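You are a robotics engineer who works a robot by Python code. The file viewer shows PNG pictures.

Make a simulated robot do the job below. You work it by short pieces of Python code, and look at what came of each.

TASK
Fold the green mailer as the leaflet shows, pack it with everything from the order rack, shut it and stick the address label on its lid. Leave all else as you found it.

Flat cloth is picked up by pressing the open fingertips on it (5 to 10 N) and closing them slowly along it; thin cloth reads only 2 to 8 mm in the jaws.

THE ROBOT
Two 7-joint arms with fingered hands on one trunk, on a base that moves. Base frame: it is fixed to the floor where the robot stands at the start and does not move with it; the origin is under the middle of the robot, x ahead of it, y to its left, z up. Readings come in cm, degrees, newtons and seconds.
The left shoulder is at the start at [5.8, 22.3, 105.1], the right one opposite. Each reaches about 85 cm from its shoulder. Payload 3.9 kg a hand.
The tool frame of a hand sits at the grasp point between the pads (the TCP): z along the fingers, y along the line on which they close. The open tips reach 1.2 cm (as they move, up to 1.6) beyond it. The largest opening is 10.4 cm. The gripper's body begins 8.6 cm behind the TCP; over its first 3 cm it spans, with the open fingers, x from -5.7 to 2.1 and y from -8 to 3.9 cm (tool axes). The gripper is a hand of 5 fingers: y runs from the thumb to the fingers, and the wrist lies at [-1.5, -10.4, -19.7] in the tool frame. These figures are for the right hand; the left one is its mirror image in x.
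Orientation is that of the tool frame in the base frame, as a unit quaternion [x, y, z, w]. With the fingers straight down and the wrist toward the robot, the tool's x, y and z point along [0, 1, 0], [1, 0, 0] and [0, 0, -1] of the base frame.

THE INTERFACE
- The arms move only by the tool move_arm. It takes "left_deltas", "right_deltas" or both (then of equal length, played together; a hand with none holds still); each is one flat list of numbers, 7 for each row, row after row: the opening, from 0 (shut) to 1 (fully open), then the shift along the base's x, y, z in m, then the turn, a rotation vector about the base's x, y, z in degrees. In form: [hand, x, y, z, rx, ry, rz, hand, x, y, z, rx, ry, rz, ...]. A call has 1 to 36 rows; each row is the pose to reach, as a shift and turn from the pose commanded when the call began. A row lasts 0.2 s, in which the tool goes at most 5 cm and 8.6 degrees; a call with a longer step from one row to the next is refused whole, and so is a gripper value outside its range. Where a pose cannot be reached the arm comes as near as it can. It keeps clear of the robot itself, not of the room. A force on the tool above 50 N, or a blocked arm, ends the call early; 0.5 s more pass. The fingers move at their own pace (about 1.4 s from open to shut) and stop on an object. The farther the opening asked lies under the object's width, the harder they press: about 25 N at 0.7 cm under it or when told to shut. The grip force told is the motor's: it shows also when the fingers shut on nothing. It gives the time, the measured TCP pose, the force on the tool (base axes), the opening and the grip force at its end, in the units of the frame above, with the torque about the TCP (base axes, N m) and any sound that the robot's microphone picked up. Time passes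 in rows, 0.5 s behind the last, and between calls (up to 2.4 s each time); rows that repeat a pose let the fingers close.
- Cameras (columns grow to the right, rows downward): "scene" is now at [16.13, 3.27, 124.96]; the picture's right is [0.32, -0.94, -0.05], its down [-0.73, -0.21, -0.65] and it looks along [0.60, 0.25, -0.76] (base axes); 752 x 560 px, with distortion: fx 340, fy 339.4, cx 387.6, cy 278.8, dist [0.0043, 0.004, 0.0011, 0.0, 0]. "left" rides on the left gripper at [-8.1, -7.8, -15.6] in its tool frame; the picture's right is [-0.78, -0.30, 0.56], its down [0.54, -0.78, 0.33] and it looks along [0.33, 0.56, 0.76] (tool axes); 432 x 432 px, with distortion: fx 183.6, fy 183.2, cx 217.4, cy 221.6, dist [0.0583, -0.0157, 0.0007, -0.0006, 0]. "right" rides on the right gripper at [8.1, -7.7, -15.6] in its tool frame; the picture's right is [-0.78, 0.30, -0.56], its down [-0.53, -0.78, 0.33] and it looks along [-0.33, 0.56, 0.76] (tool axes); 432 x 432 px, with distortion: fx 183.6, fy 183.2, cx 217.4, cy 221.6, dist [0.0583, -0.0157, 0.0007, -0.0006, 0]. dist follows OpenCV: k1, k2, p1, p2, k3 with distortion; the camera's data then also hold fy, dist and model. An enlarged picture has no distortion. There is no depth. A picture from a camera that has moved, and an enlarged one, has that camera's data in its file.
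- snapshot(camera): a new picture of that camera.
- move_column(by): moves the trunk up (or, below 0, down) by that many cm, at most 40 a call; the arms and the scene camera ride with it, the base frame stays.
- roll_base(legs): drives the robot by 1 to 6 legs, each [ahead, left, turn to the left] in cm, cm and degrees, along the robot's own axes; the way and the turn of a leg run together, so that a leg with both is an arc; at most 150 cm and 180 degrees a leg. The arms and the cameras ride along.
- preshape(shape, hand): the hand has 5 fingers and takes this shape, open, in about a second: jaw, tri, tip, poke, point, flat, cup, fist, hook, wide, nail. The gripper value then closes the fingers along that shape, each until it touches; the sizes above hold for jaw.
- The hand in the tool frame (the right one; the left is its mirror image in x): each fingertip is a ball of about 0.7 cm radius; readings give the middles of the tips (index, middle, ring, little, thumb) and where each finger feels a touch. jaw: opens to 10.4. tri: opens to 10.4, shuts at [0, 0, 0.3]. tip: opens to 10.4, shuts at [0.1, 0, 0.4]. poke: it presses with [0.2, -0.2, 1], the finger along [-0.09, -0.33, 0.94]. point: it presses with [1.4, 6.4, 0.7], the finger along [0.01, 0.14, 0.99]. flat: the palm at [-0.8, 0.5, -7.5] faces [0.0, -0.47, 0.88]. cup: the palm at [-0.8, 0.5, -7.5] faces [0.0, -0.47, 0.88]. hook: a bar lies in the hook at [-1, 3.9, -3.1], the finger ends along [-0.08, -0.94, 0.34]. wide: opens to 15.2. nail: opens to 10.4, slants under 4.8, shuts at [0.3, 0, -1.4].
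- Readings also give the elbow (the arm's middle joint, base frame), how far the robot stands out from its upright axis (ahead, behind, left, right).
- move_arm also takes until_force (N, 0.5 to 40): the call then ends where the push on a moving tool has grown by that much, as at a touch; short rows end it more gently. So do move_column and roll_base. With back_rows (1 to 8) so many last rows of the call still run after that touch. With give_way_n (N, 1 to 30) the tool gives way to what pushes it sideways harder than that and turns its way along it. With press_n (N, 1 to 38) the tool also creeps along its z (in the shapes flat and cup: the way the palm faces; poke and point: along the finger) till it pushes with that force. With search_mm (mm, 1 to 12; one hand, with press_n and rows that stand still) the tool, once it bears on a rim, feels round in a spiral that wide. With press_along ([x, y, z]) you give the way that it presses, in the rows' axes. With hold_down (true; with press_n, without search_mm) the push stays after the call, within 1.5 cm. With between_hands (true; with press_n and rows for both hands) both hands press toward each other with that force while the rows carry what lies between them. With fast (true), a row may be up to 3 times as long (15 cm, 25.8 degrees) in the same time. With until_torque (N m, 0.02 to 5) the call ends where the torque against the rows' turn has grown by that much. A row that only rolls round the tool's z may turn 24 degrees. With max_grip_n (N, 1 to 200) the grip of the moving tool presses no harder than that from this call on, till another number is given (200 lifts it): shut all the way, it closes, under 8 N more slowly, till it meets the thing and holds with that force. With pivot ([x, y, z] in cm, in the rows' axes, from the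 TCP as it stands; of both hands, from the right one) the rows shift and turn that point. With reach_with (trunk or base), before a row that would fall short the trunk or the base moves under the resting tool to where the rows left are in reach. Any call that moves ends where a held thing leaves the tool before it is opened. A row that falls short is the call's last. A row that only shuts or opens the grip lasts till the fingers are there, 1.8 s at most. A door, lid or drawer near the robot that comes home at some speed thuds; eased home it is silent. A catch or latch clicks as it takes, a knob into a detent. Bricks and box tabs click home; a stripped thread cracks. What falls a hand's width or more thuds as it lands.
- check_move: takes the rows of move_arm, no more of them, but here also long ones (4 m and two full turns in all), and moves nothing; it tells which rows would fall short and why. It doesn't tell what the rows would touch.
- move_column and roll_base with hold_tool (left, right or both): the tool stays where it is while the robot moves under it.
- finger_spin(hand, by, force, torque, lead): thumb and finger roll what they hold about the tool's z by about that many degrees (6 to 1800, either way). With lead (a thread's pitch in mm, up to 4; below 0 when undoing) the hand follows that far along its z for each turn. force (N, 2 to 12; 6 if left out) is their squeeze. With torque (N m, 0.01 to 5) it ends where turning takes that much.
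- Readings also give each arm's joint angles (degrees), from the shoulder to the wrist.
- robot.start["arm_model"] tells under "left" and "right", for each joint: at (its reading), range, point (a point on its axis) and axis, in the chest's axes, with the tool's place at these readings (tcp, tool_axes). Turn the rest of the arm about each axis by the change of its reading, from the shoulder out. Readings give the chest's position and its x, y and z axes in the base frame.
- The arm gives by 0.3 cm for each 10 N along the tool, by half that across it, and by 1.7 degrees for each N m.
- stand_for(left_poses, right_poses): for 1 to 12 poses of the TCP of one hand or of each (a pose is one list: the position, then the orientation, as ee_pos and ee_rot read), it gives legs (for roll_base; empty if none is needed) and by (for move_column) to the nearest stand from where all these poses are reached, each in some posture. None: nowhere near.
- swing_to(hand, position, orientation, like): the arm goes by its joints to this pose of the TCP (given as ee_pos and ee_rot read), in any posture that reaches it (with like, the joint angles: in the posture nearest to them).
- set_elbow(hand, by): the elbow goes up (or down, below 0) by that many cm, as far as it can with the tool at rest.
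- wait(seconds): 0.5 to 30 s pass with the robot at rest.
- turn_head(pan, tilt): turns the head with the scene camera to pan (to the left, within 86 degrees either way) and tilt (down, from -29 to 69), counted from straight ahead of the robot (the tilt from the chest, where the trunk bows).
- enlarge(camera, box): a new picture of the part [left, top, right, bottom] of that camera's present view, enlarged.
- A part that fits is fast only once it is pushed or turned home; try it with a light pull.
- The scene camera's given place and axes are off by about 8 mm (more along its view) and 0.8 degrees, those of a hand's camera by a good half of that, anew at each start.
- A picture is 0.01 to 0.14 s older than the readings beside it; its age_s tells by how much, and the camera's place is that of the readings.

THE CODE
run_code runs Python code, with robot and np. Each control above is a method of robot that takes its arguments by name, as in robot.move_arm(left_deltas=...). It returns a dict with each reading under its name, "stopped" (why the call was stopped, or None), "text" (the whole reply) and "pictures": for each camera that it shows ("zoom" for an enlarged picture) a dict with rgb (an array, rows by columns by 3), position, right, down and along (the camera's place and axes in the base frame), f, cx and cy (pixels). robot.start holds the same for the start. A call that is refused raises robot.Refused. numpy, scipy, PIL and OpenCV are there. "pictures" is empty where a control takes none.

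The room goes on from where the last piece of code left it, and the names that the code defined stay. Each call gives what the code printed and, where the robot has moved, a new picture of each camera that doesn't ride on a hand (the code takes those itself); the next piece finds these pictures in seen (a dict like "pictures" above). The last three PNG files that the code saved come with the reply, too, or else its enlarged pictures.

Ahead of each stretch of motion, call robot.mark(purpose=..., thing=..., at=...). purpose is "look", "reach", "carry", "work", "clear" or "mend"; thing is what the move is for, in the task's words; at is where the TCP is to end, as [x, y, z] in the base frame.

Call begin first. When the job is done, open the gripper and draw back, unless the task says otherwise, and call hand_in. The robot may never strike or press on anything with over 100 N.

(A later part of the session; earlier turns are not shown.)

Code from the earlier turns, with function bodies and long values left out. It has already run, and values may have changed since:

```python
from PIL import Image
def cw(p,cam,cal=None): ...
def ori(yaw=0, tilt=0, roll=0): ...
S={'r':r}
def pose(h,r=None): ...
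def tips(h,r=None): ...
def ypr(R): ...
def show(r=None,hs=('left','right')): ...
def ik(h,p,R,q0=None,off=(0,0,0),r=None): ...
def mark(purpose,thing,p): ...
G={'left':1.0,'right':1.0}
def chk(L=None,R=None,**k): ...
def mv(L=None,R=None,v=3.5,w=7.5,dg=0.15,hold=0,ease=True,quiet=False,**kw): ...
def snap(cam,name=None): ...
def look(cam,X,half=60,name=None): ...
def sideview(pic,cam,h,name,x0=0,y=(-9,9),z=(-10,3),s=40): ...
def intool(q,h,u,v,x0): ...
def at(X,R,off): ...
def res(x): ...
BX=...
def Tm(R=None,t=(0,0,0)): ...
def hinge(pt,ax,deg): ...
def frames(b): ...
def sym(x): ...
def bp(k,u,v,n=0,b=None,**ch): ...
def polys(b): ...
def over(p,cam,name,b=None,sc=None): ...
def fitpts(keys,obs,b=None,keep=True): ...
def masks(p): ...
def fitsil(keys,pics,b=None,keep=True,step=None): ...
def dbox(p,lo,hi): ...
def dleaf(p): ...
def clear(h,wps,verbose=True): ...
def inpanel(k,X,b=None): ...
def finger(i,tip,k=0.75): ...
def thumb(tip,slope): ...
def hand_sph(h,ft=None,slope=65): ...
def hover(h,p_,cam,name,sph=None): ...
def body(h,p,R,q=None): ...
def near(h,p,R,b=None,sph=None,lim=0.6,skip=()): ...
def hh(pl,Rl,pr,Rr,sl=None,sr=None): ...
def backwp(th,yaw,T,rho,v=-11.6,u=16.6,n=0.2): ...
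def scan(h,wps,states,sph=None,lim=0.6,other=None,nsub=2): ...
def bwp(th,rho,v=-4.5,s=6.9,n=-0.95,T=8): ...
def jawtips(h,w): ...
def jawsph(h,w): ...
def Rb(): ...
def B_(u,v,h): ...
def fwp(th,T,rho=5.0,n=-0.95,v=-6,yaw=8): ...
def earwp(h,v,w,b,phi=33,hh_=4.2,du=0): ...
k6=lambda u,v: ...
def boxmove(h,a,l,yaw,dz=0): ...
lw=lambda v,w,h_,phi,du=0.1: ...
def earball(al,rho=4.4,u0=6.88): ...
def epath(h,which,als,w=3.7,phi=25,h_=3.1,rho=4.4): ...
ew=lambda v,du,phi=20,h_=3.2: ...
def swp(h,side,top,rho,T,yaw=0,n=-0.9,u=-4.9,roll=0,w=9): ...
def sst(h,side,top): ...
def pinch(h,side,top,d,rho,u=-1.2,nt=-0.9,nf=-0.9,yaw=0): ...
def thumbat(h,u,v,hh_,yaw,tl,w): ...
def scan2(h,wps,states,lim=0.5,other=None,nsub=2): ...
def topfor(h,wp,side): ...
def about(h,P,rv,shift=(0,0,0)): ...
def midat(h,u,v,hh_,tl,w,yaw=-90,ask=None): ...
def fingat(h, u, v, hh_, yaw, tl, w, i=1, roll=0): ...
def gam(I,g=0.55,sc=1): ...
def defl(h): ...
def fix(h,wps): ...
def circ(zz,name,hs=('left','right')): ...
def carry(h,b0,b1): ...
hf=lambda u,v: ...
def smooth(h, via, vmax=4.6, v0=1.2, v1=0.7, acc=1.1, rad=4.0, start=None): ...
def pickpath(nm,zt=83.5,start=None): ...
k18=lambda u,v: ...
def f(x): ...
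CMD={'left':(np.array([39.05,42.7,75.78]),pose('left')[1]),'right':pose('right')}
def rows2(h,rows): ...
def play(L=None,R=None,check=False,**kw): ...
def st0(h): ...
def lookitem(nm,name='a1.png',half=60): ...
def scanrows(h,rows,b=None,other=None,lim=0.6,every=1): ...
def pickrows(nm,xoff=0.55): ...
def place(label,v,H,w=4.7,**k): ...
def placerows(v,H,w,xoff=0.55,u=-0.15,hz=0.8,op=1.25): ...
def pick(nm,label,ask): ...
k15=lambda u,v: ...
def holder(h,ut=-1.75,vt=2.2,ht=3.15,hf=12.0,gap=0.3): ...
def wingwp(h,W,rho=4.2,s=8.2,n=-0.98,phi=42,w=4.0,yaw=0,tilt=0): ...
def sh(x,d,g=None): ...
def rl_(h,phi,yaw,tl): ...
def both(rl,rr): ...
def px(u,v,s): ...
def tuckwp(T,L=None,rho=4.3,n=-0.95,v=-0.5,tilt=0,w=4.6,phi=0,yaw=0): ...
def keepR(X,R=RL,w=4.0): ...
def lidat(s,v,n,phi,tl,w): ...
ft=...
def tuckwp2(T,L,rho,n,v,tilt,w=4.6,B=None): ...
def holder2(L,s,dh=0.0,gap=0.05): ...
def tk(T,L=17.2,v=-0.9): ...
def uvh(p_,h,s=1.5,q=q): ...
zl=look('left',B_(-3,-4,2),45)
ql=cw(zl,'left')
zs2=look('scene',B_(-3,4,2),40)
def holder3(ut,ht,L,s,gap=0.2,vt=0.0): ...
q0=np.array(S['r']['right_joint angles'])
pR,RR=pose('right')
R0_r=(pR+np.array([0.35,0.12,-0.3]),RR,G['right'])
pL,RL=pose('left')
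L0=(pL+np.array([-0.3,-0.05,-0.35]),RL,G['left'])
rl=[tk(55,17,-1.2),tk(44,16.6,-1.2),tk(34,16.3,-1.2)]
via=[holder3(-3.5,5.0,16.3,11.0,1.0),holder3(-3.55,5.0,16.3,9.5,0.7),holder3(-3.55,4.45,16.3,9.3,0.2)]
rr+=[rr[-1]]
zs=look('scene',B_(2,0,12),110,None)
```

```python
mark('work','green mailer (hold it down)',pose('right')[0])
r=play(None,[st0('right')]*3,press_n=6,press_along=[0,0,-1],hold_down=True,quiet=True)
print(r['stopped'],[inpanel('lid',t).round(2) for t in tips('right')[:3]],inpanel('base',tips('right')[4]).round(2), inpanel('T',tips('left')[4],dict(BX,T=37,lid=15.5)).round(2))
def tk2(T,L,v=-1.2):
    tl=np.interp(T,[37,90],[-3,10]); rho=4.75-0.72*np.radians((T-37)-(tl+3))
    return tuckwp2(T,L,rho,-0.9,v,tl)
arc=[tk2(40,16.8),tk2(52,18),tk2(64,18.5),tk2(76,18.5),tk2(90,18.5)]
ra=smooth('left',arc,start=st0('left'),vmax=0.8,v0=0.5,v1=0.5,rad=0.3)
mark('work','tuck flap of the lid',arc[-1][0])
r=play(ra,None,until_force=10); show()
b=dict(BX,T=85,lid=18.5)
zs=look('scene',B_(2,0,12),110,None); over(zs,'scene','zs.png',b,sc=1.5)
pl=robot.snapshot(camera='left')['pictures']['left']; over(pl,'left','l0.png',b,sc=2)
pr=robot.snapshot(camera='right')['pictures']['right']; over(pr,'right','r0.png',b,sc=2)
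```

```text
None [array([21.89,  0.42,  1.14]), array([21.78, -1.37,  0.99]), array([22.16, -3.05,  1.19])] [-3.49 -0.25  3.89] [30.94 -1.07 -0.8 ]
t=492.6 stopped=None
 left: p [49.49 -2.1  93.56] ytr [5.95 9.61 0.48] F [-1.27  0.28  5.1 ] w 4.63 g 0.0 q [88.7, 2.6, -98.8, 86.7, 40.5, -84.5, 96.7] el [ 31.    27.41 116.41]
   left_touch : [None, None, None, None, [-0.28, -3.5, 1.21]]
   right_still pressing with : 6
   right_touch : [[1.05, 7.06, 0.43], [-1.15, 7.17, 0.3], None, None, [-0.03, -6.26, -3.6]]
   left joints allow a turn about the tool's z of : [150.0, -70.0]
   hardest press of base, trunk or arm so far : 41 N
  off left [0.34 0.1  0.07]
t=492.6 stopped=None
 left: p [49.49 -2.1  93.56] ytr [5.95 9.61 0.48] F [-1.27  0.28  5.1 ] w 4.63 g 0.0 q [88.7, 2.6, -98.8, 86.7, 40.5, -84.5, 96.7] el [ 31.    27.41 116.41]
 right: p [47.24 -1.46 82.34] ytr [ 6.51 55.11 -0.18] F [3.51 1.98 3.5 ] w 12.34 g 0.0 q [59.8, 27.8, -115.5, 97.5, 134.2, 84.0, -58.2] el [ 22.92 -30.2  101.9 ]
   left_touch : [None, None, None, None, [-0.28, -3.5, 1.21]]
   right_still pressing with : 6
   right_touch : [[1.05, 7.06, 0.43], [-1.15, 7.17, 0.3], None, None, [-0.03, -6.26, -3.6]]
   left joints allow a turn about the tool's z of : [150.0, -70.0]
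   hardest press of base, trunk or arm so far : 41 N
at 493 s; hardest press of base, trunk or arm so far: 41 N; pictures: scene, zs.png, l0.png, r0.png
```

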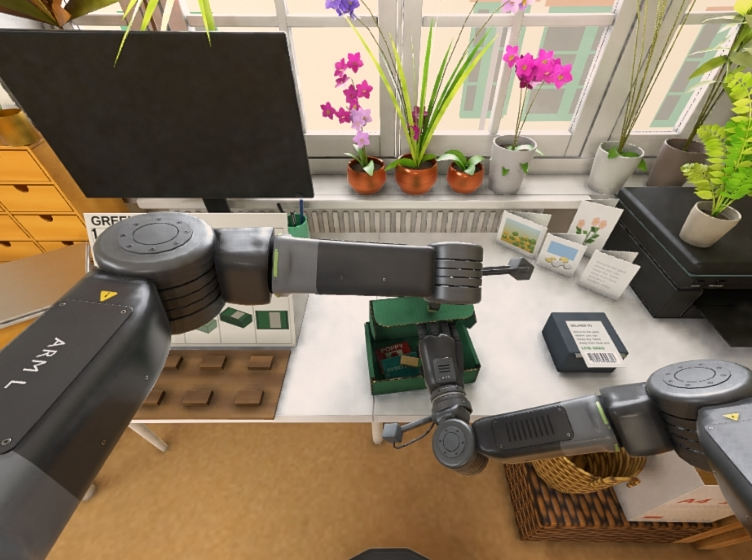

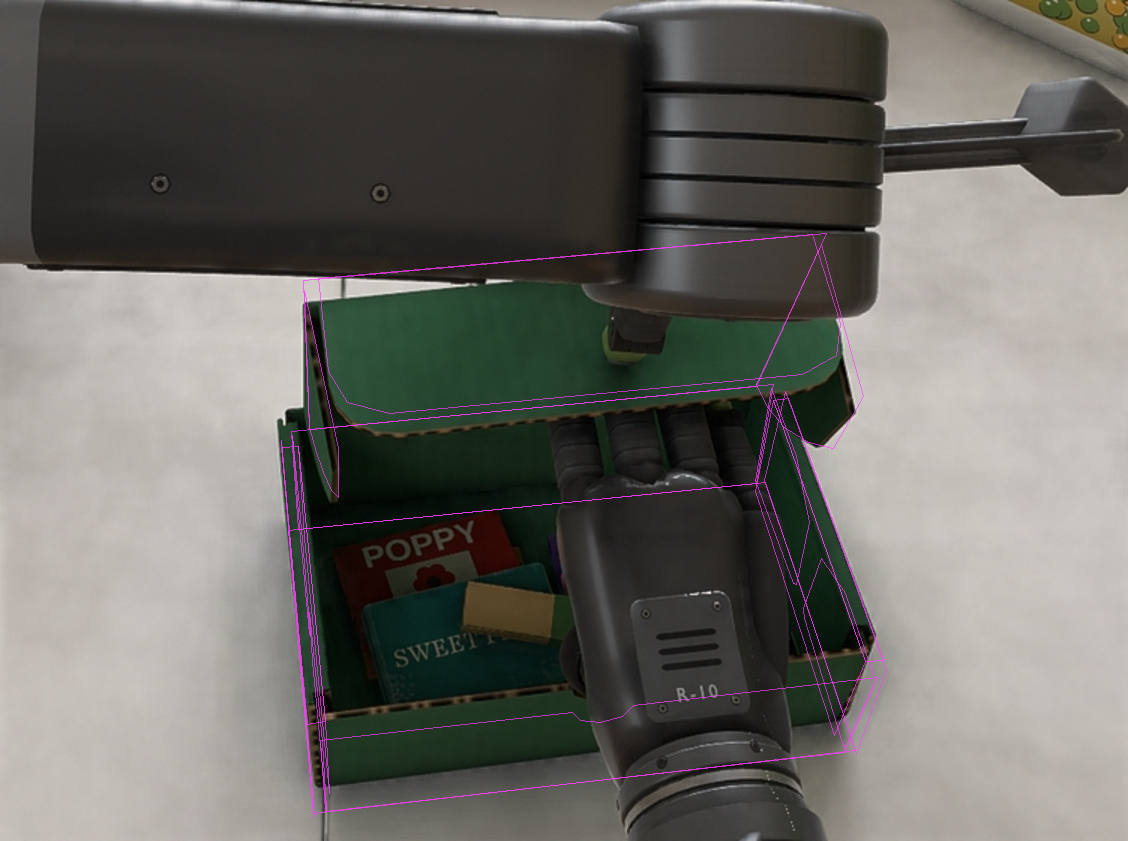

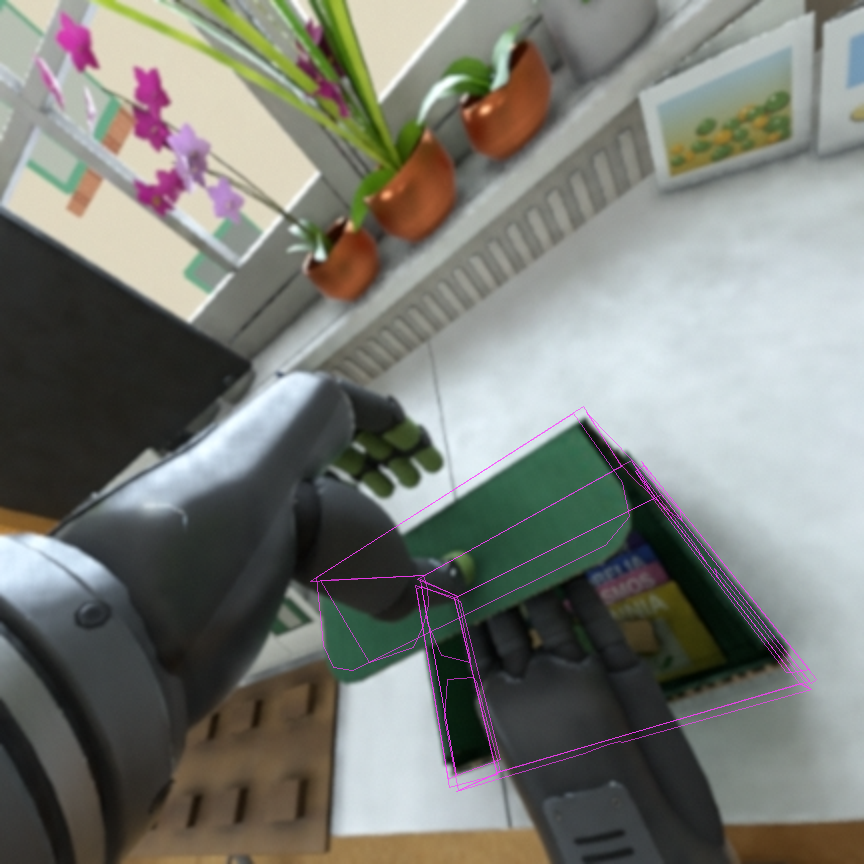

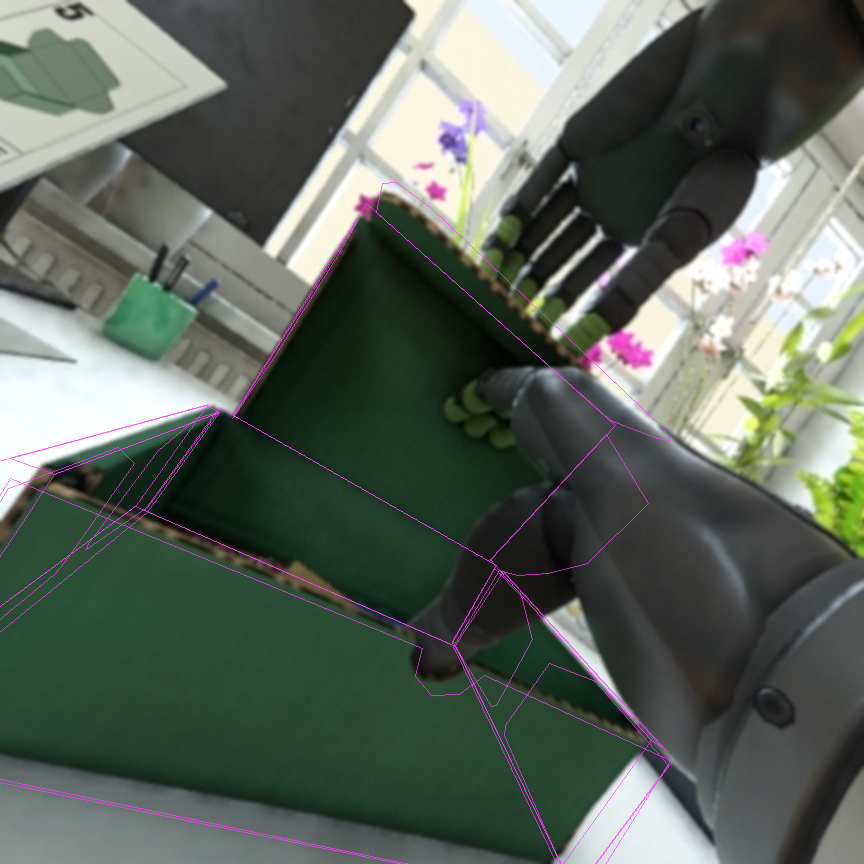

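```python
obs=[(zs,'scene',k,uv,px(*p_,1.5)) for k,uv,p_ in [('OL',(-6.85,11),(318,784)),('OR',(-6.85,-11),(840,722)),('OR',(-6.85,-17.4),(874,641)),('WR',(23.5,-15.28),(853,413)),('WR',(18.8,-15.28),(817,446)),('lid',(26.25,9.78),(305,304)),('T',(32.1,7.3),(388,436)),('T',(32.1,-7.3),(802,392)),('F',(-13.15,10.55),(324,714)),('F',(-13.15,-10.55),(866,647)),('WL',(18.8,15.28),(333,500))]]
obs+=[(pl,'left',k,uv,px(*p_,2)) for k,uv,p_ in [('lid',(26.25,-9.78),(584,420)),('T',(31.5,8.7),(337,678))]]
obs+=[(pr,'right',k,uv,px(*p_,2)) for k,uv,p_ in [('lid',(26.25,9.78),(360,218)),('T',(31.5,8.7),(385,194))]]
BX.update(T=78,lid=27,a=47.5)
fitpts(['a','l','yaw','lid','T','WL','WR','F','B'],obs)
zl=look('left',B_(-3,-4,2),50); over(zl,'left','zl.png',sc=2)
zs2=look('scene',B_(-2,3,2),55); over(zs2,'scene','zs2.png',sc=1.5)
print('L thumb',inpanel('T',tips('left')[4]).round(2),'R',[inpanel('lid',t).round(2) for t in tips('right')[:3]],inpanel('base',tips('right')[4]).round(2))
```

```text
{'a': 47.71, 'l': -1.1, 'yaw': 6.88, 'lid': 30.28, 'T': 75.18, 'WL': 95.95, 'WR': 83.08, 'F': 85.05, 'B': 83.05} res [-4.  2.  4. -0.  1. -3. -1. -0.  1. -1. -1. -1.  2.  0. -0.  1. -4. -1.  1.  1. -0. -2.  3. -0.  3. -0. -1. -4.  2. -1.]
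L thumb [29.93 -1.16 -1.2 ] R [array([21.98,  0.26,  1.  ]), array([21.86, -1.43,  0.91]), array([22.42, -3.16,  0.97])] [-4.16 -0.23  3.52]
at 493 s; hardest press of base, trunk or arm so far: 41 N; pictures: zl.png, zs2.png
```

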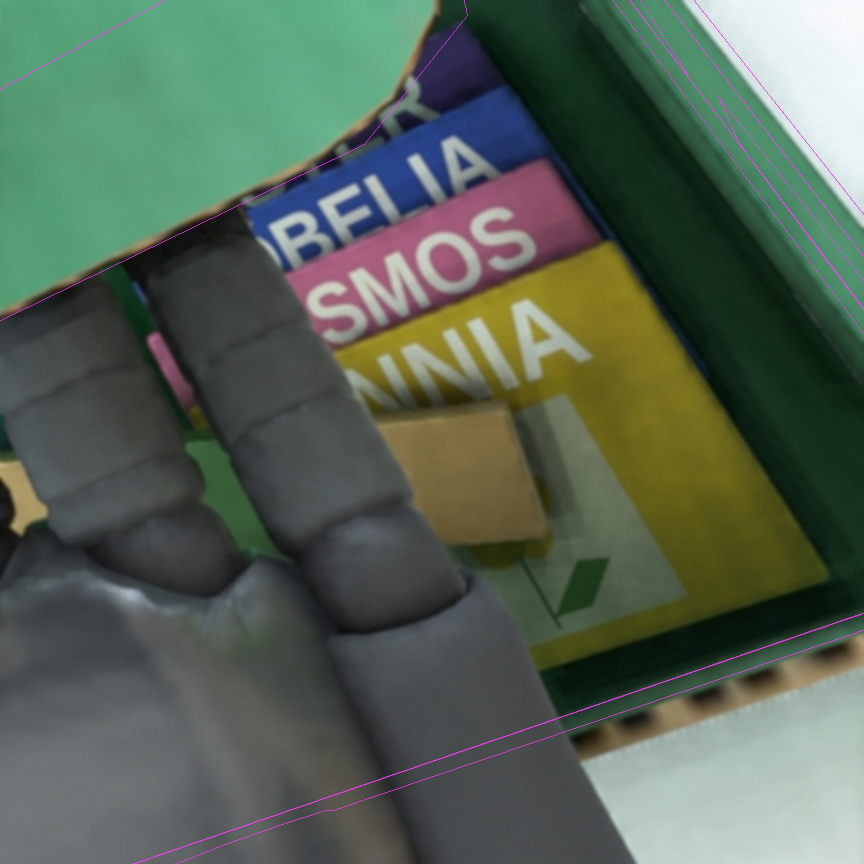

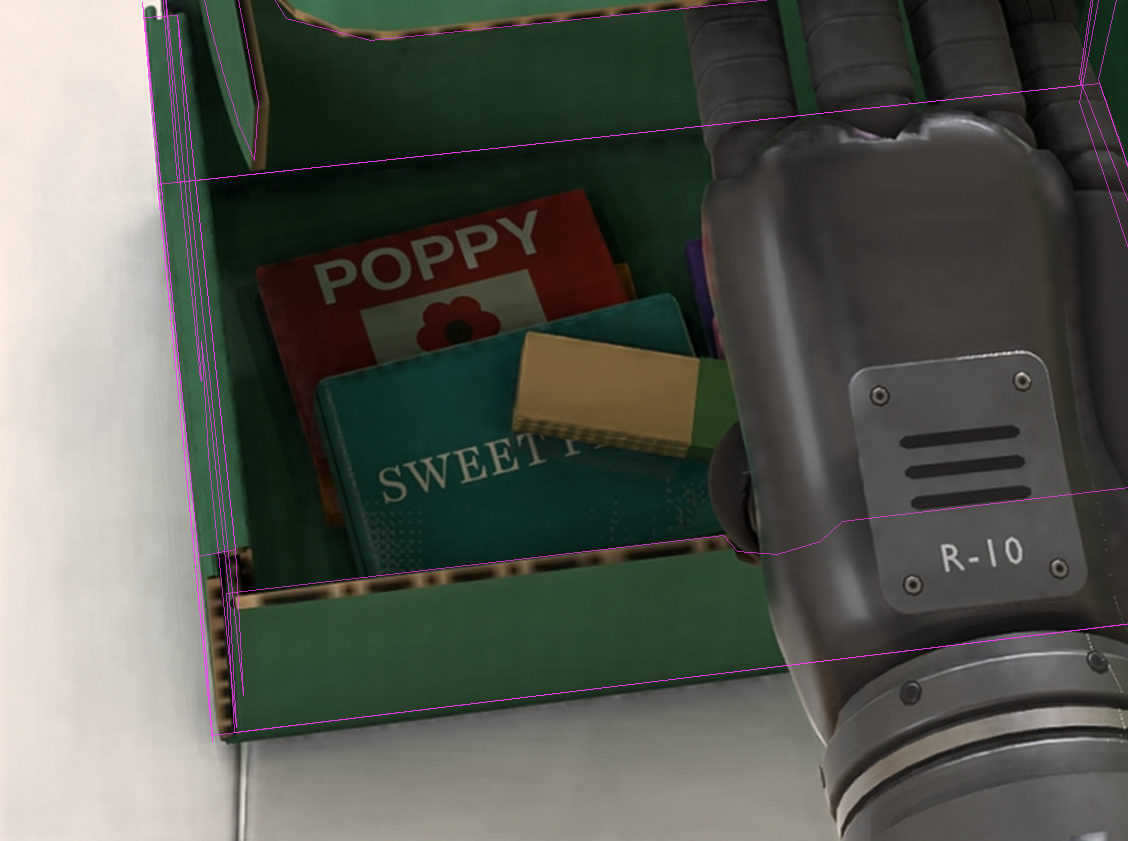

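```python
ql=cw(zl,'left'); q=cw(zs2,'scene')
for n_,p_,h in (('zinnia fr',(830,578),1.7),('zinnia rr',(610,240),2.25),('zinnia front',(540,668),1.7),('bundle fr',(546,538),3.4),('bundle rr',(506,403),3.4),('floor/front wall',(700,685),0),('wall top',(720,708),6.45)):
    print(n_,uvh(p_,h,2,ql))
for n_,p_,h in (('poppy rl',(258,268),1.15),('poppy rr',(582,189),1.15),('tin rl',(318,382),2.5),('tin rr',(672,293),2.5),('tin left',(372,570),1.9),('bundle rl',(527,333),3.6),('bundle fl',(514,418),3.6),('orange fl',(329,524),0.5)):
    print(n_,uvh(p_,h,1.5,q))
```

```text
zinnia fr [-6.33 -7.91  1.7 ]
zinnia rr [-1.39 -8.01  2.25]
zinnia front [-6.2  -3.66  1.7 ]
bundle fr [-4.92 -4.95  3.4 ]
bundle rr [-3.14 -5.43  3.4 ]
floor/front wall [-6.9  -5.38  0.  ]
wall top [-7.54 -6.19  6.45]
poppy rl [3.4  9.01 1.15]
poppy rr [4.54 1.64 1.15]
tin rl [-0.49  8.12  2.5 ]
tin rr [0.71 0.4  2.5 ]
tin left [-4.59  7.5   1.9 ]
bundle rl [-0.59  3.76  3.6 ]
bundle fl [-2.54  4.33  3.6 ]
orange fl [-2.63  8.16  0.5 ]
at 493 s; hardest press of base, trunk or arm so far: 41 N; pictures: none, as the robot has not moved
```

```python
Bn=dict(BX,B=85.5,F=85.8,lid=15.7,T=49)
pR,RR=pose('right'); R0_r=(pR+np.array([-0.15,-0.08,-0.12]),RR,G['right'])
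BX0=dict(BX); BX.update(B=85.5,F=85.8)
rl=[tuckwp2(68,27,3.8,-1.1,-1.2,7,B=84),tuckwp2(60,23,4.0,-1.1,-1.2,5,B=85),tuckwp2(52,18.5,4.3,-1.3,-1.0,2),tuckwp2(48,15.7,4.6,-1.7,-0.6,0),tuckwp2(48,15.7,4.7,-1.9,-0.3,0)]
via=[thumbat('right',-4.6,0.25,6.4,0,47,11.3),thumbat('right',-10.5,1.4,9.2,0,25,10),fingat('right',-5.3,-4.3,8.3,0,5,10,1,3),fingat('right',-5.6,-4.4,3.3,0,3,10,1,4)]
rr=smooth('right',via,start=R0_r,vmax=3.5,v0=0.7,v1=0.6,rad=2.0)
scanrows('right',rr,Bn,None,0.9,1)
rr=[R0_r]*2+rr
both(rl,rr)
p,R,g=via[-1]; print([inpanel('base',p+R.apply(c)).round(1).tolist() for n,c,r_ in jawsph('right',10) if n.startswith('middle')])
```

```text
11 rows; worst (9.5, 'cuff', 'table', 0) (99,) q [  -4.   -7.  -17.  117.  162.   72. -170.]
    0: thumb/F:-0.2in
    1: thumb/F:0.5in
    2: thumb/F:0.7in thumbtip/F:0.8in
    3: thumbtip/F:0.7out
    5:E1.7
    6:E2.8
    7:E3.8
    8:E4.1
    9:E4.3
    9: little/F:0.1in indextip/F:0.7in middletip/F:0.7in ring/F:0.7in littletip/F:0.7in index/F:0.8in ringtip/F:0.8in
    10:E4.3
    10: little/F:-0.3in index/F:0.5in ring/F:0.5in littletip/F:0.6in indextip/F:0.7in middletip/F:0.7in ringtip/F:0.7in middle/F:0.9in
[(1.7, 'thumbtip', 'middle1'), (2.7, 'thumbtip', 'middle1'), (3.7, 'thumbtip', 'middle1'), (3.8, 'thumbtip', 'middle1'), (3.5, 'thumbtip', 'middle1'), (3.9, 'thumbtip', 'middle1'), (4.7, 'thumbtip', 'middle1'), (6.3, 'thumbtip', 'middle1'), (8.8, 'thumbtip', 'middle1'), (10.6, 'thumbtip', 'palm'), (12.6, 'thumbtip', 'palm'), (13.7, 'thumbtip', 'palm'), (14.2, 'thumbtip', 'palm')]
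[[-8.8, -4.9, 10.8], [-7.7, -4.9, 9.8], [-6.6, -4.8, 8.8], [-5.5, -4.7, 7.9], [-5.4, -4.7, 7.0], [-5.2, -4.6, 6.2], [-5.0, -4.5, 5.3], [-5.2, -4.5, 4.7], [-5.4, -4.4, 4.0], [-5.6, -4.4, 3.3]]
at 493 s; hardest press of base, trunk or arm so far: 41 N; pictures: none, as the robot has not moved
```

```python
q0=np.array(S['r']['right_joint angles'])
def thR(u,v,h,yaw,tl,w,roll=0):
    R=Rb()*ori(yaw,tl,roll); return (at(B_(u,v,h),R,jawtips('right',w)[4]),R,w/15.2)
for u_,yw,tl,w in ((-2.6,0,30,6.5),(-2.6,15,30,6.5),(-2.6,30,33,7),(-2.6,30,38,8),(-2.6,40,42,8),(-3.2,25,30,7.5)):
    out=[]
    for du in (0,1.7):
        p,R,g=thR(u_+du,-6.5,2.95,yw,tl,w); q,e,_=ik('right',p,R,q0); out.append(near('right',p,R,Bn,jawsph('right',w),0.9))
    print(u_,yw,tl,w,q.round(),round(e,1),out, 'ft',[inpanel('base',p+R.apply(t)).round(1).tolist() for t in jawtips('right',w)[[0,3]]])
```

```text
-2.6 0 30 6.5 [  66.   38. -108.   98.  162.   58.  -70.] 0.0 ['little/WR:-0.4out littletip/WR:-0.3out palm/WR:-0.2in ring/WR:-0.1in ringtip/WR:0.1in ringtip/SR:0.4out ringtip/IR:0.4out thumb/F:0.8in ringtip/BR:0.8in ring/SR:0.8out ring/IR:0.8out', 'palm/WR:-1.6in little/WR:-0.5out middle/lid:-0.4in ring/WR:-0.3in index/lid:-0.1in ringtip/WR:-0.1in littletip/WR:-0.1out ring/lid:0.1in indextip/lid:0.4in middletip/lid:0.4in ringtip/SR:0.4out ringtip/IR:0.4out indextip/B:0.5in middletip/B:0.5in ringtip/lid:0.5in middle/B:0.7in index/B:0.8in ringtip/B:0.8in ringtip/BR:0.8in ring/SR:0.8out ring/IR:0.8out'] ft [[6.0, -5.9, 6.8], [5.0, -10.8, 8.5]]
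-2.6 15 30 6.5 [  76.   38. -122.   96.  152.   43.  -58.] 0.0 ['palm/WR:-0.9in little/WR:-0.8in littletip/WR:0.2in ring/WR:0.6in thumb/F:0.9in', 'palm/WR:-1.2in little/WR:-0.9in middle/lid:-0.4in ring/lid:-0.4in ringtip/lid:-0.0in littletip/WR:0.0in littletip/lid:0.2in index/lid:0.3in middletip/lid:0.3in little/lid:0.3in middletip/B:0.4in ringtip/B:0.4in ring/WR:0.4in middle/B:0.7in ring/B:0.8in indextip/lid:0.8in'] ft [[5.7, -4.1, 6.8], [5.9, -9.1, 8.5]]
-2.6 30 33 7 [  76.   41. -122.   91.  123.   29.  -38.] 0.0 ['little/WR:-0.7in palm/WR:-0.5in', 'little/WR:-1.0in palm/WR:-1.0in ring/lid:-0.6in littletip/lid:-0.4in ringtip/lid:-0.3in little/lid:-0.3in middle/lid:-0.1in middletip/lid:0.5in ringtip/B:0.8in'] ft [[5.0, -2.4, 7.4], [6.4, -7.2, 9.1]]
-2.6 30 38 8 [  77.   40. -126.   90.  116.   36.  -30.] 0.0 ['palm/WR:-0.7in little/WR:-0.5in thumb/F:0.8in ringtip/lid:0.8in ring/lid:0.9in littletip/lid:0.9in', 'little/WR:-1.0out palm/WR:-0.9in ring/lid:-0.8in ringtip/lid:-0.7out littletip/lid:-0.7out little/lid:-0.6in middle/lid:-0.4in middletip/lid:-0.1in indextip/lid:0.7in ring/WR:0.7in index/lid:0.8in'] ft [[5.3, -2.2, 8.7], [6.6, -7.1, 10.2]]
-2.6 40 42 8 [  85.   33. -144.   84.  100.   48.   -6.] 0.0 ['palm/WR:-0.7in little/WR:-0.5in thumb/SR:0.3out thumb/IR:0.3out thumb/F:0.7in thumb/FR:0.7in', 'little/WR:-1.0out palm/WR:-1.0in littletip/lid:-0.5in ringtip/lid:-0.3in little/lid:-0.3in ring/lid:-0.2in thumb/SR:0.3out thumb/IR:0.3out middle/lid:0.5in middletip/lid:0.7in thumb/FR:0.7in ring/WR:0.7in'] ft [[4.2, -1.5, 9.2], [6.2, -6.2, 10.6]]
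-3.2 25 30 7.5 [  78.   40. -123.   94.  140.   32.  -50.] 0.0 ['little/WR:-0.4in palm/WR:-0.4in thumb/F:0.7in', 'little/WR:-0.9in palm/WR:-0.7in ring/lid:-0.6in ringtip/lid:-0.4in littletip/lid:-0.4in middle/lid:-0.3in little/lid:-0.2in middletip/lid:0.3in ringtip/B:0.6in middletip/B:0.7in index/lid:0.7in'] ft [[5.3, -2.7, 7.3], [6.4, -7.6, 9.0]]
at 493 s; hardest press of base, trunk or arm so far: 41 N; pictures: none, as the robot has not moved
```

```python
for yw,tl,ro,w,ui in ((90,10,0,8,-5.3),(75,10,0,8,-5.3),(75,10,-8,8,-5.0),(60,10,0,8,-5.3),(60,10,-6,8,-5.2),(50,10,0,9,-5.3),(45,15,0,9,-5.3),(70,5,-12,8,-4.6)):
    out=[]
    for du in (0,1.7):
        p,R,g=fingat('right',ui+du,-6.2,2.6,yw,tl,w,0,ro); q,e,_=ik('right',p,R,np.array([80,35,-135,85,90,35,-5.])); out.append(near('right',p,R,Bn,jawsph('right',w),0.8))
        if du==0: ft=[inpanel('base',p+R.apply(t)).round(1).tolist() for t in jawtips('right',w)]
    print(yw,tl,ro,w,q.round(),round(e,1),out,'\n    ft',ft)
```

```text
90 10 0 8 [  88.   26. -145.   56.    9.   55.   56.] 0.0 ['little/WR:0.1out palm/WR:0.1in thumbtip/table:0.6', 'palm/WR:-1.1in little/WR:-0.8out ring/WR:0.4in thumbtip/table:0.6'] 
    ft [[-5.3, -6.2, 2.6], [-3.6, -6.2, 2.6], [-1.9, -6.2, 3.0], [-0.4, -6.7, 4.6], [-4.7, -15.5, 1.1]]
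75 10 0 8 [  91.   33. -145.   72.   15.   37.   57.] 0.0 ['little/SR:0.6out little/IR:0.6out thumbtip/table:0.6 index/F:0.8in', 'palm/WR:-0.3out little/WR:0.3out little/SR:0.6out little/IR:0.6out thumbtip/table:0.6'] 
    ft [[-5.3, -6.2, 2.6], [-3.7, -6.6, 2.6], [-2.0, -7.1, 3.0], [-0.7, -7.9, 4.6], [-7.2, -15.4, 1.1]]
75 10 -8 8 [  93.   36. -145.   79.   23.   27.   44.] 0.0 ['index/F:0.5in thumbtip/table:0.7', 'palm/WR:0.3out little/WR:0.5out thumbtip/table:0.7'] 
    ft [[-5.0, -6.2, 2.6], [-3.4, -6.7, 2.8], [-1.8, -7.1, 3.4], [-0.8, -7.9, 5.3], [-6.9, -15.4, 1.2]]
60 10 0 8 [  94.   38. -145.   85.   31.   19.   49.] 0.0 ['little/SR:-0.3out little/IR:-0.3out little/FR:0.4in little/OR:0.4in littletip/IR:0.4out thumbtip/table:0.6 index/F:0.8in littletip/FR:0.8in', 'little/SR:-0.3out little/IR:-0.3out little/OR:0.4in littletip/IR:0.4out thumbtip/table:0.6 little/BR:0.7in'] 
    ft [[-5.3, -6.2, 2.6], [-3.8, -7.0, 2.6], [-2.4, -7.9, 3.0], [-1.3, -9.0, 4.6], [-9.5, -14.6, 1.1]]
60 10 -6 8 [  94.   39. -145.   90.   52.   13.   24.] 0.0 ['little/IR:0.0out little/SR:0.1out littletip/IR:0.4out index/F:0.5in thumbtip/table:0.6 little/FR:0.7in', 'little/IR:0.0out little/SR:0.1out littletip/IR:0.4out thumbtip/table:0.6'] 
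    ft [[-5.2, -6.2, 2.6], [-3.8, -7.1, 2.7], [-2.4, -7.9, 3.3], [-1.5, -9.0, 5.1], [-9.4, -14.6, 1.1]]
50 10 0 9 [  94.   41. -145.   93.   69.   11.   15.] 0.0 ['little/SR:-0.8out little/IR:-0.8in little/FR:-0.5in little/OR:-0.5in littletip/IR:-0.3out littletip/FR:0.1in ring/IR:0.4out thumbtip/table:0.4 index/F:0.5in ring/SR:0.5out littletip/OR:0.6in', 'little/SR:-0.8out little/IR:-0.8in little/OR:-0.5in littletip/IR:-0.3out little/FR:-0.0in littletip/FR:0.4in ring/IR:0.4out thumbtip/table:0.4 ring/SR:0.5out little/BR:0.6in littletip/BR:0.6in littletip/OR:0.6in'] 
    ft [[-5.3, -6.2, 2.6], [-4.0, -7.3, 2.6], [-2.7, -8.4, 3.0], [-1.9, -9.7, 4.7], [-11.5, -14.5, 0.9]]
45 15 0 9 [  91.   43. -145.   95.   96.   17.  -10.] 0.0 ['little/FR:-0.8out little/OR:-0.7in little/IR:-0.7in littletip/IR:-0.7out little/SR:-0.6out thumbtip/table:-0.5 littletip/FR:-0.3in ring/IR:0.0out ring/SR:0.1out index/F:0.2in littletip/OR:0.2in thumb/table:0.2 ring/FR:0.4in ring/OR:0.7in ringtip/IR:0.8out', 'little/OR:-0.7in little/IR:-0.7in littletip/IR:-0.7out little/FR:-0.6in little/SR:-0.6out thumbtip/table:-0.5 littletip/FR:-0.2in ring/IR:0.0out ring/SR:0.1out littletip/OR:0.2in thumb/table:0.2 ring/FR:0.6in ring/OR:0.7in ringtip/IR:0.8out'] 
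    ft [[-5.3, -6.2, 2.6], [-4.1, -7.4, 2.6], [-2.9, -8.6, 3.0], [-2.3, -10.1, 4.6], [-12.0, -13.8, 0.0]]
70 5 -12 8 [  96.   37. -145.   88.   28.   12.   40.] 0.0 ['index/F:0.7in', 'little/WR:0.5in palm/WR:0.5in'] 
    ft [[-4.6, -6.2, 2.6], [-3.1, -6.8, 2.9], [-1.6, -7.3, 3.6], [-0.6, -8.0, 5.6], [-7.3, -15.2, 2.0]]
at 493 s; hardest press of base, trunk or arm so far: 41 N; pictures: none, as the robot has not moved
```

```python
via=[thR(-4.6,-0.25,6.4,3,47,11.3),fingat('right',-1.8,-2.5,13.8,30,27,9,0,-2),fingat('right',-4.7,-6.1,9.2,66,8,8,0,-7),fingat('right',-4.9,-6.5,3.25,75,5,8,0,-8)]
rr=smooth('right',via,start=R0_r,vmax=3.8,v0=0.7,v1=0.6,rad=2.0)
scanrows('right',rr,Bn,None,0.9,1)
rr=[R0_r]*2+rr
both(rl,rr)
CMD['right']=R0_r[:2]; CMD['left']=(CMD['left'][0],CMD['left'][1])
play(rl,rr,check=True)
```

```text
16 rows; worst (9.4, 'cuff', 'table', 0) (99,) q [  86.   46. -125.   86.  147.  -23.  -92.]
    0: thumb/F:-0.2in
    1: thumb/F:0.3in
    2: thumb/F:0.7in
    3: thumbtip/F:0.6in thumb/F:0.7in
    4: thumbtip/F:0.6in
    11: little/WR:0.8in
    12: little/WR:0.8in
    15: index/F:0.9in
[(1.7, 'thumbtip', 'middle1'), (2.7, 'thumbtip', 'middle1'), (3.8, 'thumbtip', 'middle1'), (4.0, 'thumbtip', 'middle1'), (3.6, 'thumbtip', 'middle1'), (3.7, 'thumbtip', 'middle1'), (4.3, 'thumbtip', 'middle1'), (5.1, 'thumbtip', 'middle1'), (5.9, 'thumbtip', 'middle1'), (6.6, 'thumbtip', 'middle1'), (7.3, 'thumbtip', 'middle1'), (8.1, 'thumbtip', 'middle1'), (8.9, 'thumbtip', 'middle1'), (9.8, 'thumbtip', 'middle1'), (10.7, 'thumbtip', 'palm'), (12.2, 'thumbtip', 'palm'), (13.2, 'thumbtip', 'palm'), (13.5, 'thumbtip', 'palm')]
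18 rows: every row is in reach
left
at 493 s; hardest press of base, trunk or arm so far: 41 N; pictures: scene
```

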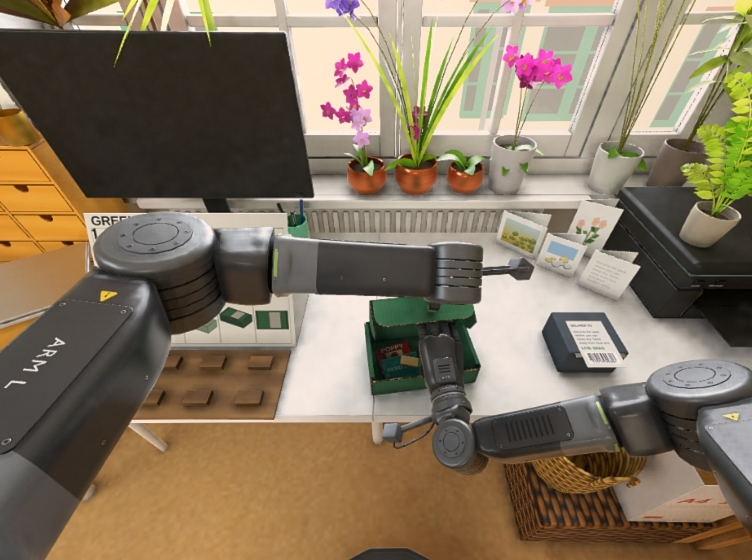

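```python
via=[thR(-4.4,-0.25,6.9,3,47,11.3),fingat('right',-1.8,-2.4,14.4,30,27,9,0,-2),fingat('right',-4.7,-6.1,9.2,66,8,8,0,-7),fingat('right',-4.9,-6.4,7.0,75,5,8,0,-8)]
rr=smooth('right',via,start=R0_r,vmax=3.8,v0=0.7,v1=0.8,rad=2.0); scanrows('right',rr,Bn,None,0.9,1)
rr=[R0_r]*2+rr
mark('mend','ZINNIA packet (out of the tuck flap\'s way)',via[-1][0])
r=play(rl,rr)
BX.update(lid=15.7,T=49)
zs=look('scene',B_(2,0,10),110,None); over(zs,'scene','zs.png',sc=1.5)
pl=robot.snapshot(camera='left')['pictures']['left']; over(pl,'left','l0.png',sc=2)
pr=robot.snapshot(camera='right')['pictures']['right']; over(pr,'right','r0.png',sc=2)
```

```text
15 rows; worst (9.5, 'cuff', 'table', 0) (99,) q [  94.   47. -130.   91.  148.  -23.  -88.]
    0: thumb/F:-0.2in
    1: thumb/F:0.5in
    2: middletip/lid:0.8in ringtip/lid:0.9in
    12: little/WR:0.7in
    13: little/WR:0.8in palm/WR:0.9in
    14: little/WR:0.8in palm/WR:0.8in
t=497.3 stopped=None
 left: p [52.64 -0.86 97.19] ytr [ 6.56 -0.54  0.61] F [ 0.1  -0.03  0.5 ] w 4.53 g 0.0 q [91.3, 3.1, -91.3, 75.3, 53.5, -82.6, 81.7] el [ 30.87  27.83 118.05]
 right: p [ 43.42 -12.59  80.66] ytr [81.79  4.83 -7.95] F [-0.41  0.02 -0.7 ] w 8.06 g 0.1 q [89.7, 48.9, -121.7, 91.6, 134.7, -25.6, -78.2] el [ 20.75 -40.27 116.28]
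   left joints allow a turn about the tool's z of : [110.0, -60.0]
   right joints allow a turn about the tool's z of : [40.0, -130.0]
   hardest press of base, trunk or arm so far : 41 N
  off left [ 0.28 -0.02 -0.11]
  off right [-0.04  0.22 -0.09]
at 497 s; hardest press of base, trunk or arm so far: 41 N; pictures: scene, zs.png, l0.png, r0.png
```

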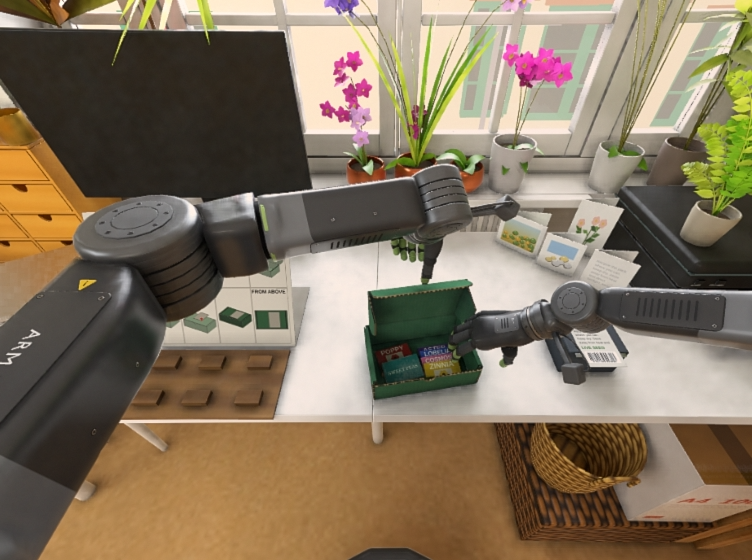

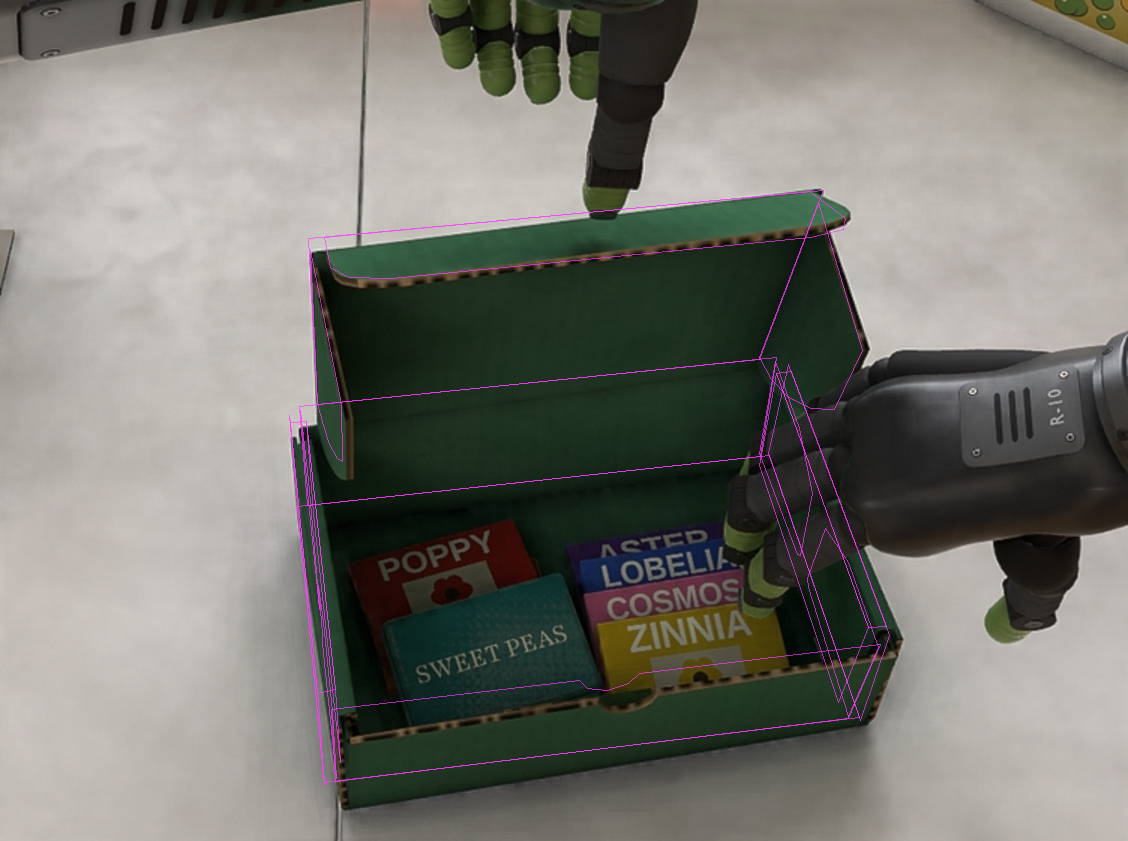

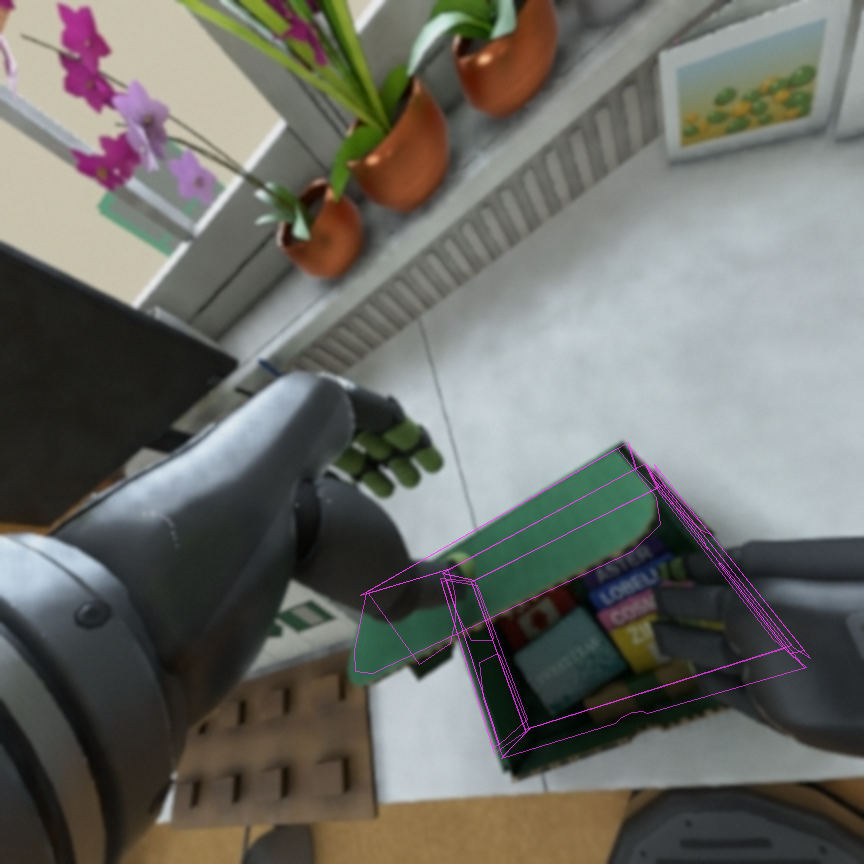

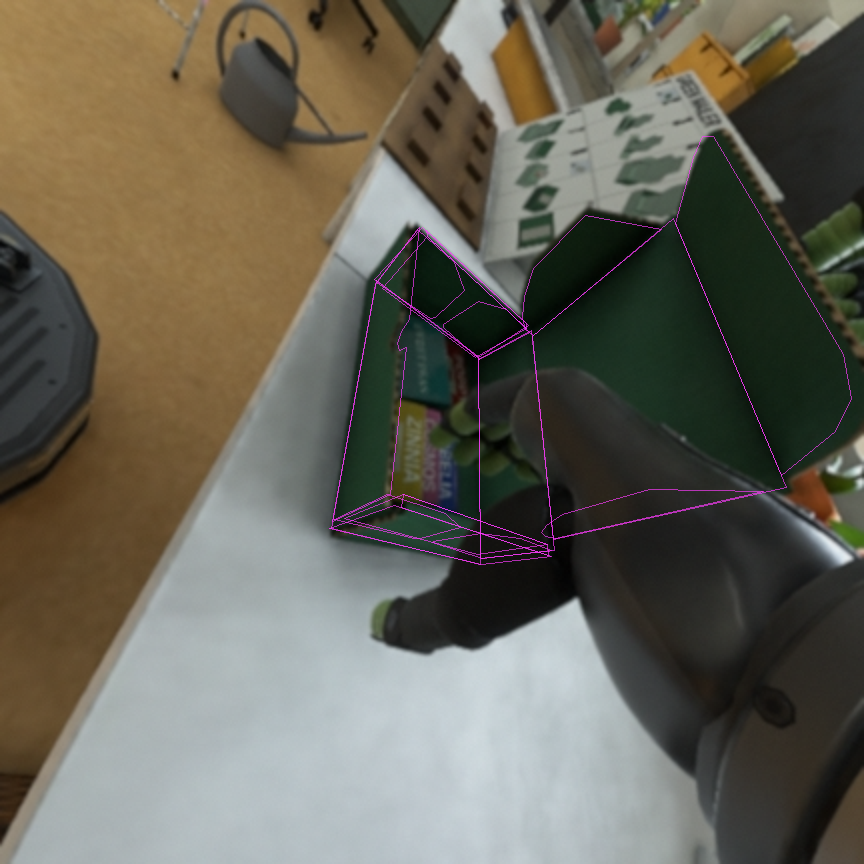

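```python
obs=[(zs,'scene',k,uv,px(*p_,1.5)) for k,uv,p_ in [('OL',(-6.85,11),(344,807)),('OR',(-6.85,-11),(866,723)),('OR',(-6.85,-17.4),(900,641)),('WR',(23.5,-15.28),(866,350)),('lid',(26.25,9.78),(313,253)),('lid',(26.25,-9.78),(821,190)),('T',(32.1,7.3),(362,286)),('T',(32.1,-7.3),(820,227)),('F',(-13.15,10.55),(351,737)),('F',(-13.15,-10.55),(893,647)),('WL',(18.8,15.28),(350,478)),('WL',(23.5,15.28),(351,416))]]
obs+=[(pl,'left',k,uv,px(*p_,2)) for k,uv,p_ in [('lid',(26.25,-9.78),(625,441)),('T',(31.5,8.7),(351,680))]]
obs+=[(pr,'right',k,uv,px(*p_,2)) for k,uv,p_ in [('WL',(23.5,15.28),(590,207)),('T',(31.5,8.7),(716,130))]]
fitpts(['a','l','yaw','lid','T','WL','WR','F'],obs)
zl=look('left',B_(-4,0,2),62); over(zl,'left','zl.png',sc=2.4); Image.fromarray(gam(zl['rgb']) if False else (255*(zl['rgb']/255.)**0.6).astype('u1')).resize((1037,1037),Image.BICUBIC).save('zl.png')
zr=look('right',B_(-4,0,3),60); Image.fromarray((255*(zr['rgb']/255.)**0.6).astype('u1')).resize((864,864),Image.BICUBIC).save('zr.png')
zs2=look('scene',B_(-2,0,2),62); Image.fromarray((255*(zs2['rgb']/255.)**0.7).astype('u1')).resize((1128,842),Image.BICUBIC).save('zs2.png')
```

```text
{'a': 47.13, 'l': -1.34, 'yaw': 9.15, 'lid': 14.55, 'T': 46.59, 'WL': 96.77, 'WR': 83.65, 'F': 85.2} res [-4.  1.  4. -0.  1. -2. -0. -1. -2. -0.  1. -1. 24. -4. -3.  0. -3. -1.  1.  1.  1. -1. -0.  1.  1.  1.  2.  1. -4.  0. -4. -3.]
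at 497 s; hardest press of base, trunk or arm so far: 41 N; pictures: zl.png, zr.png, zs2.png
```

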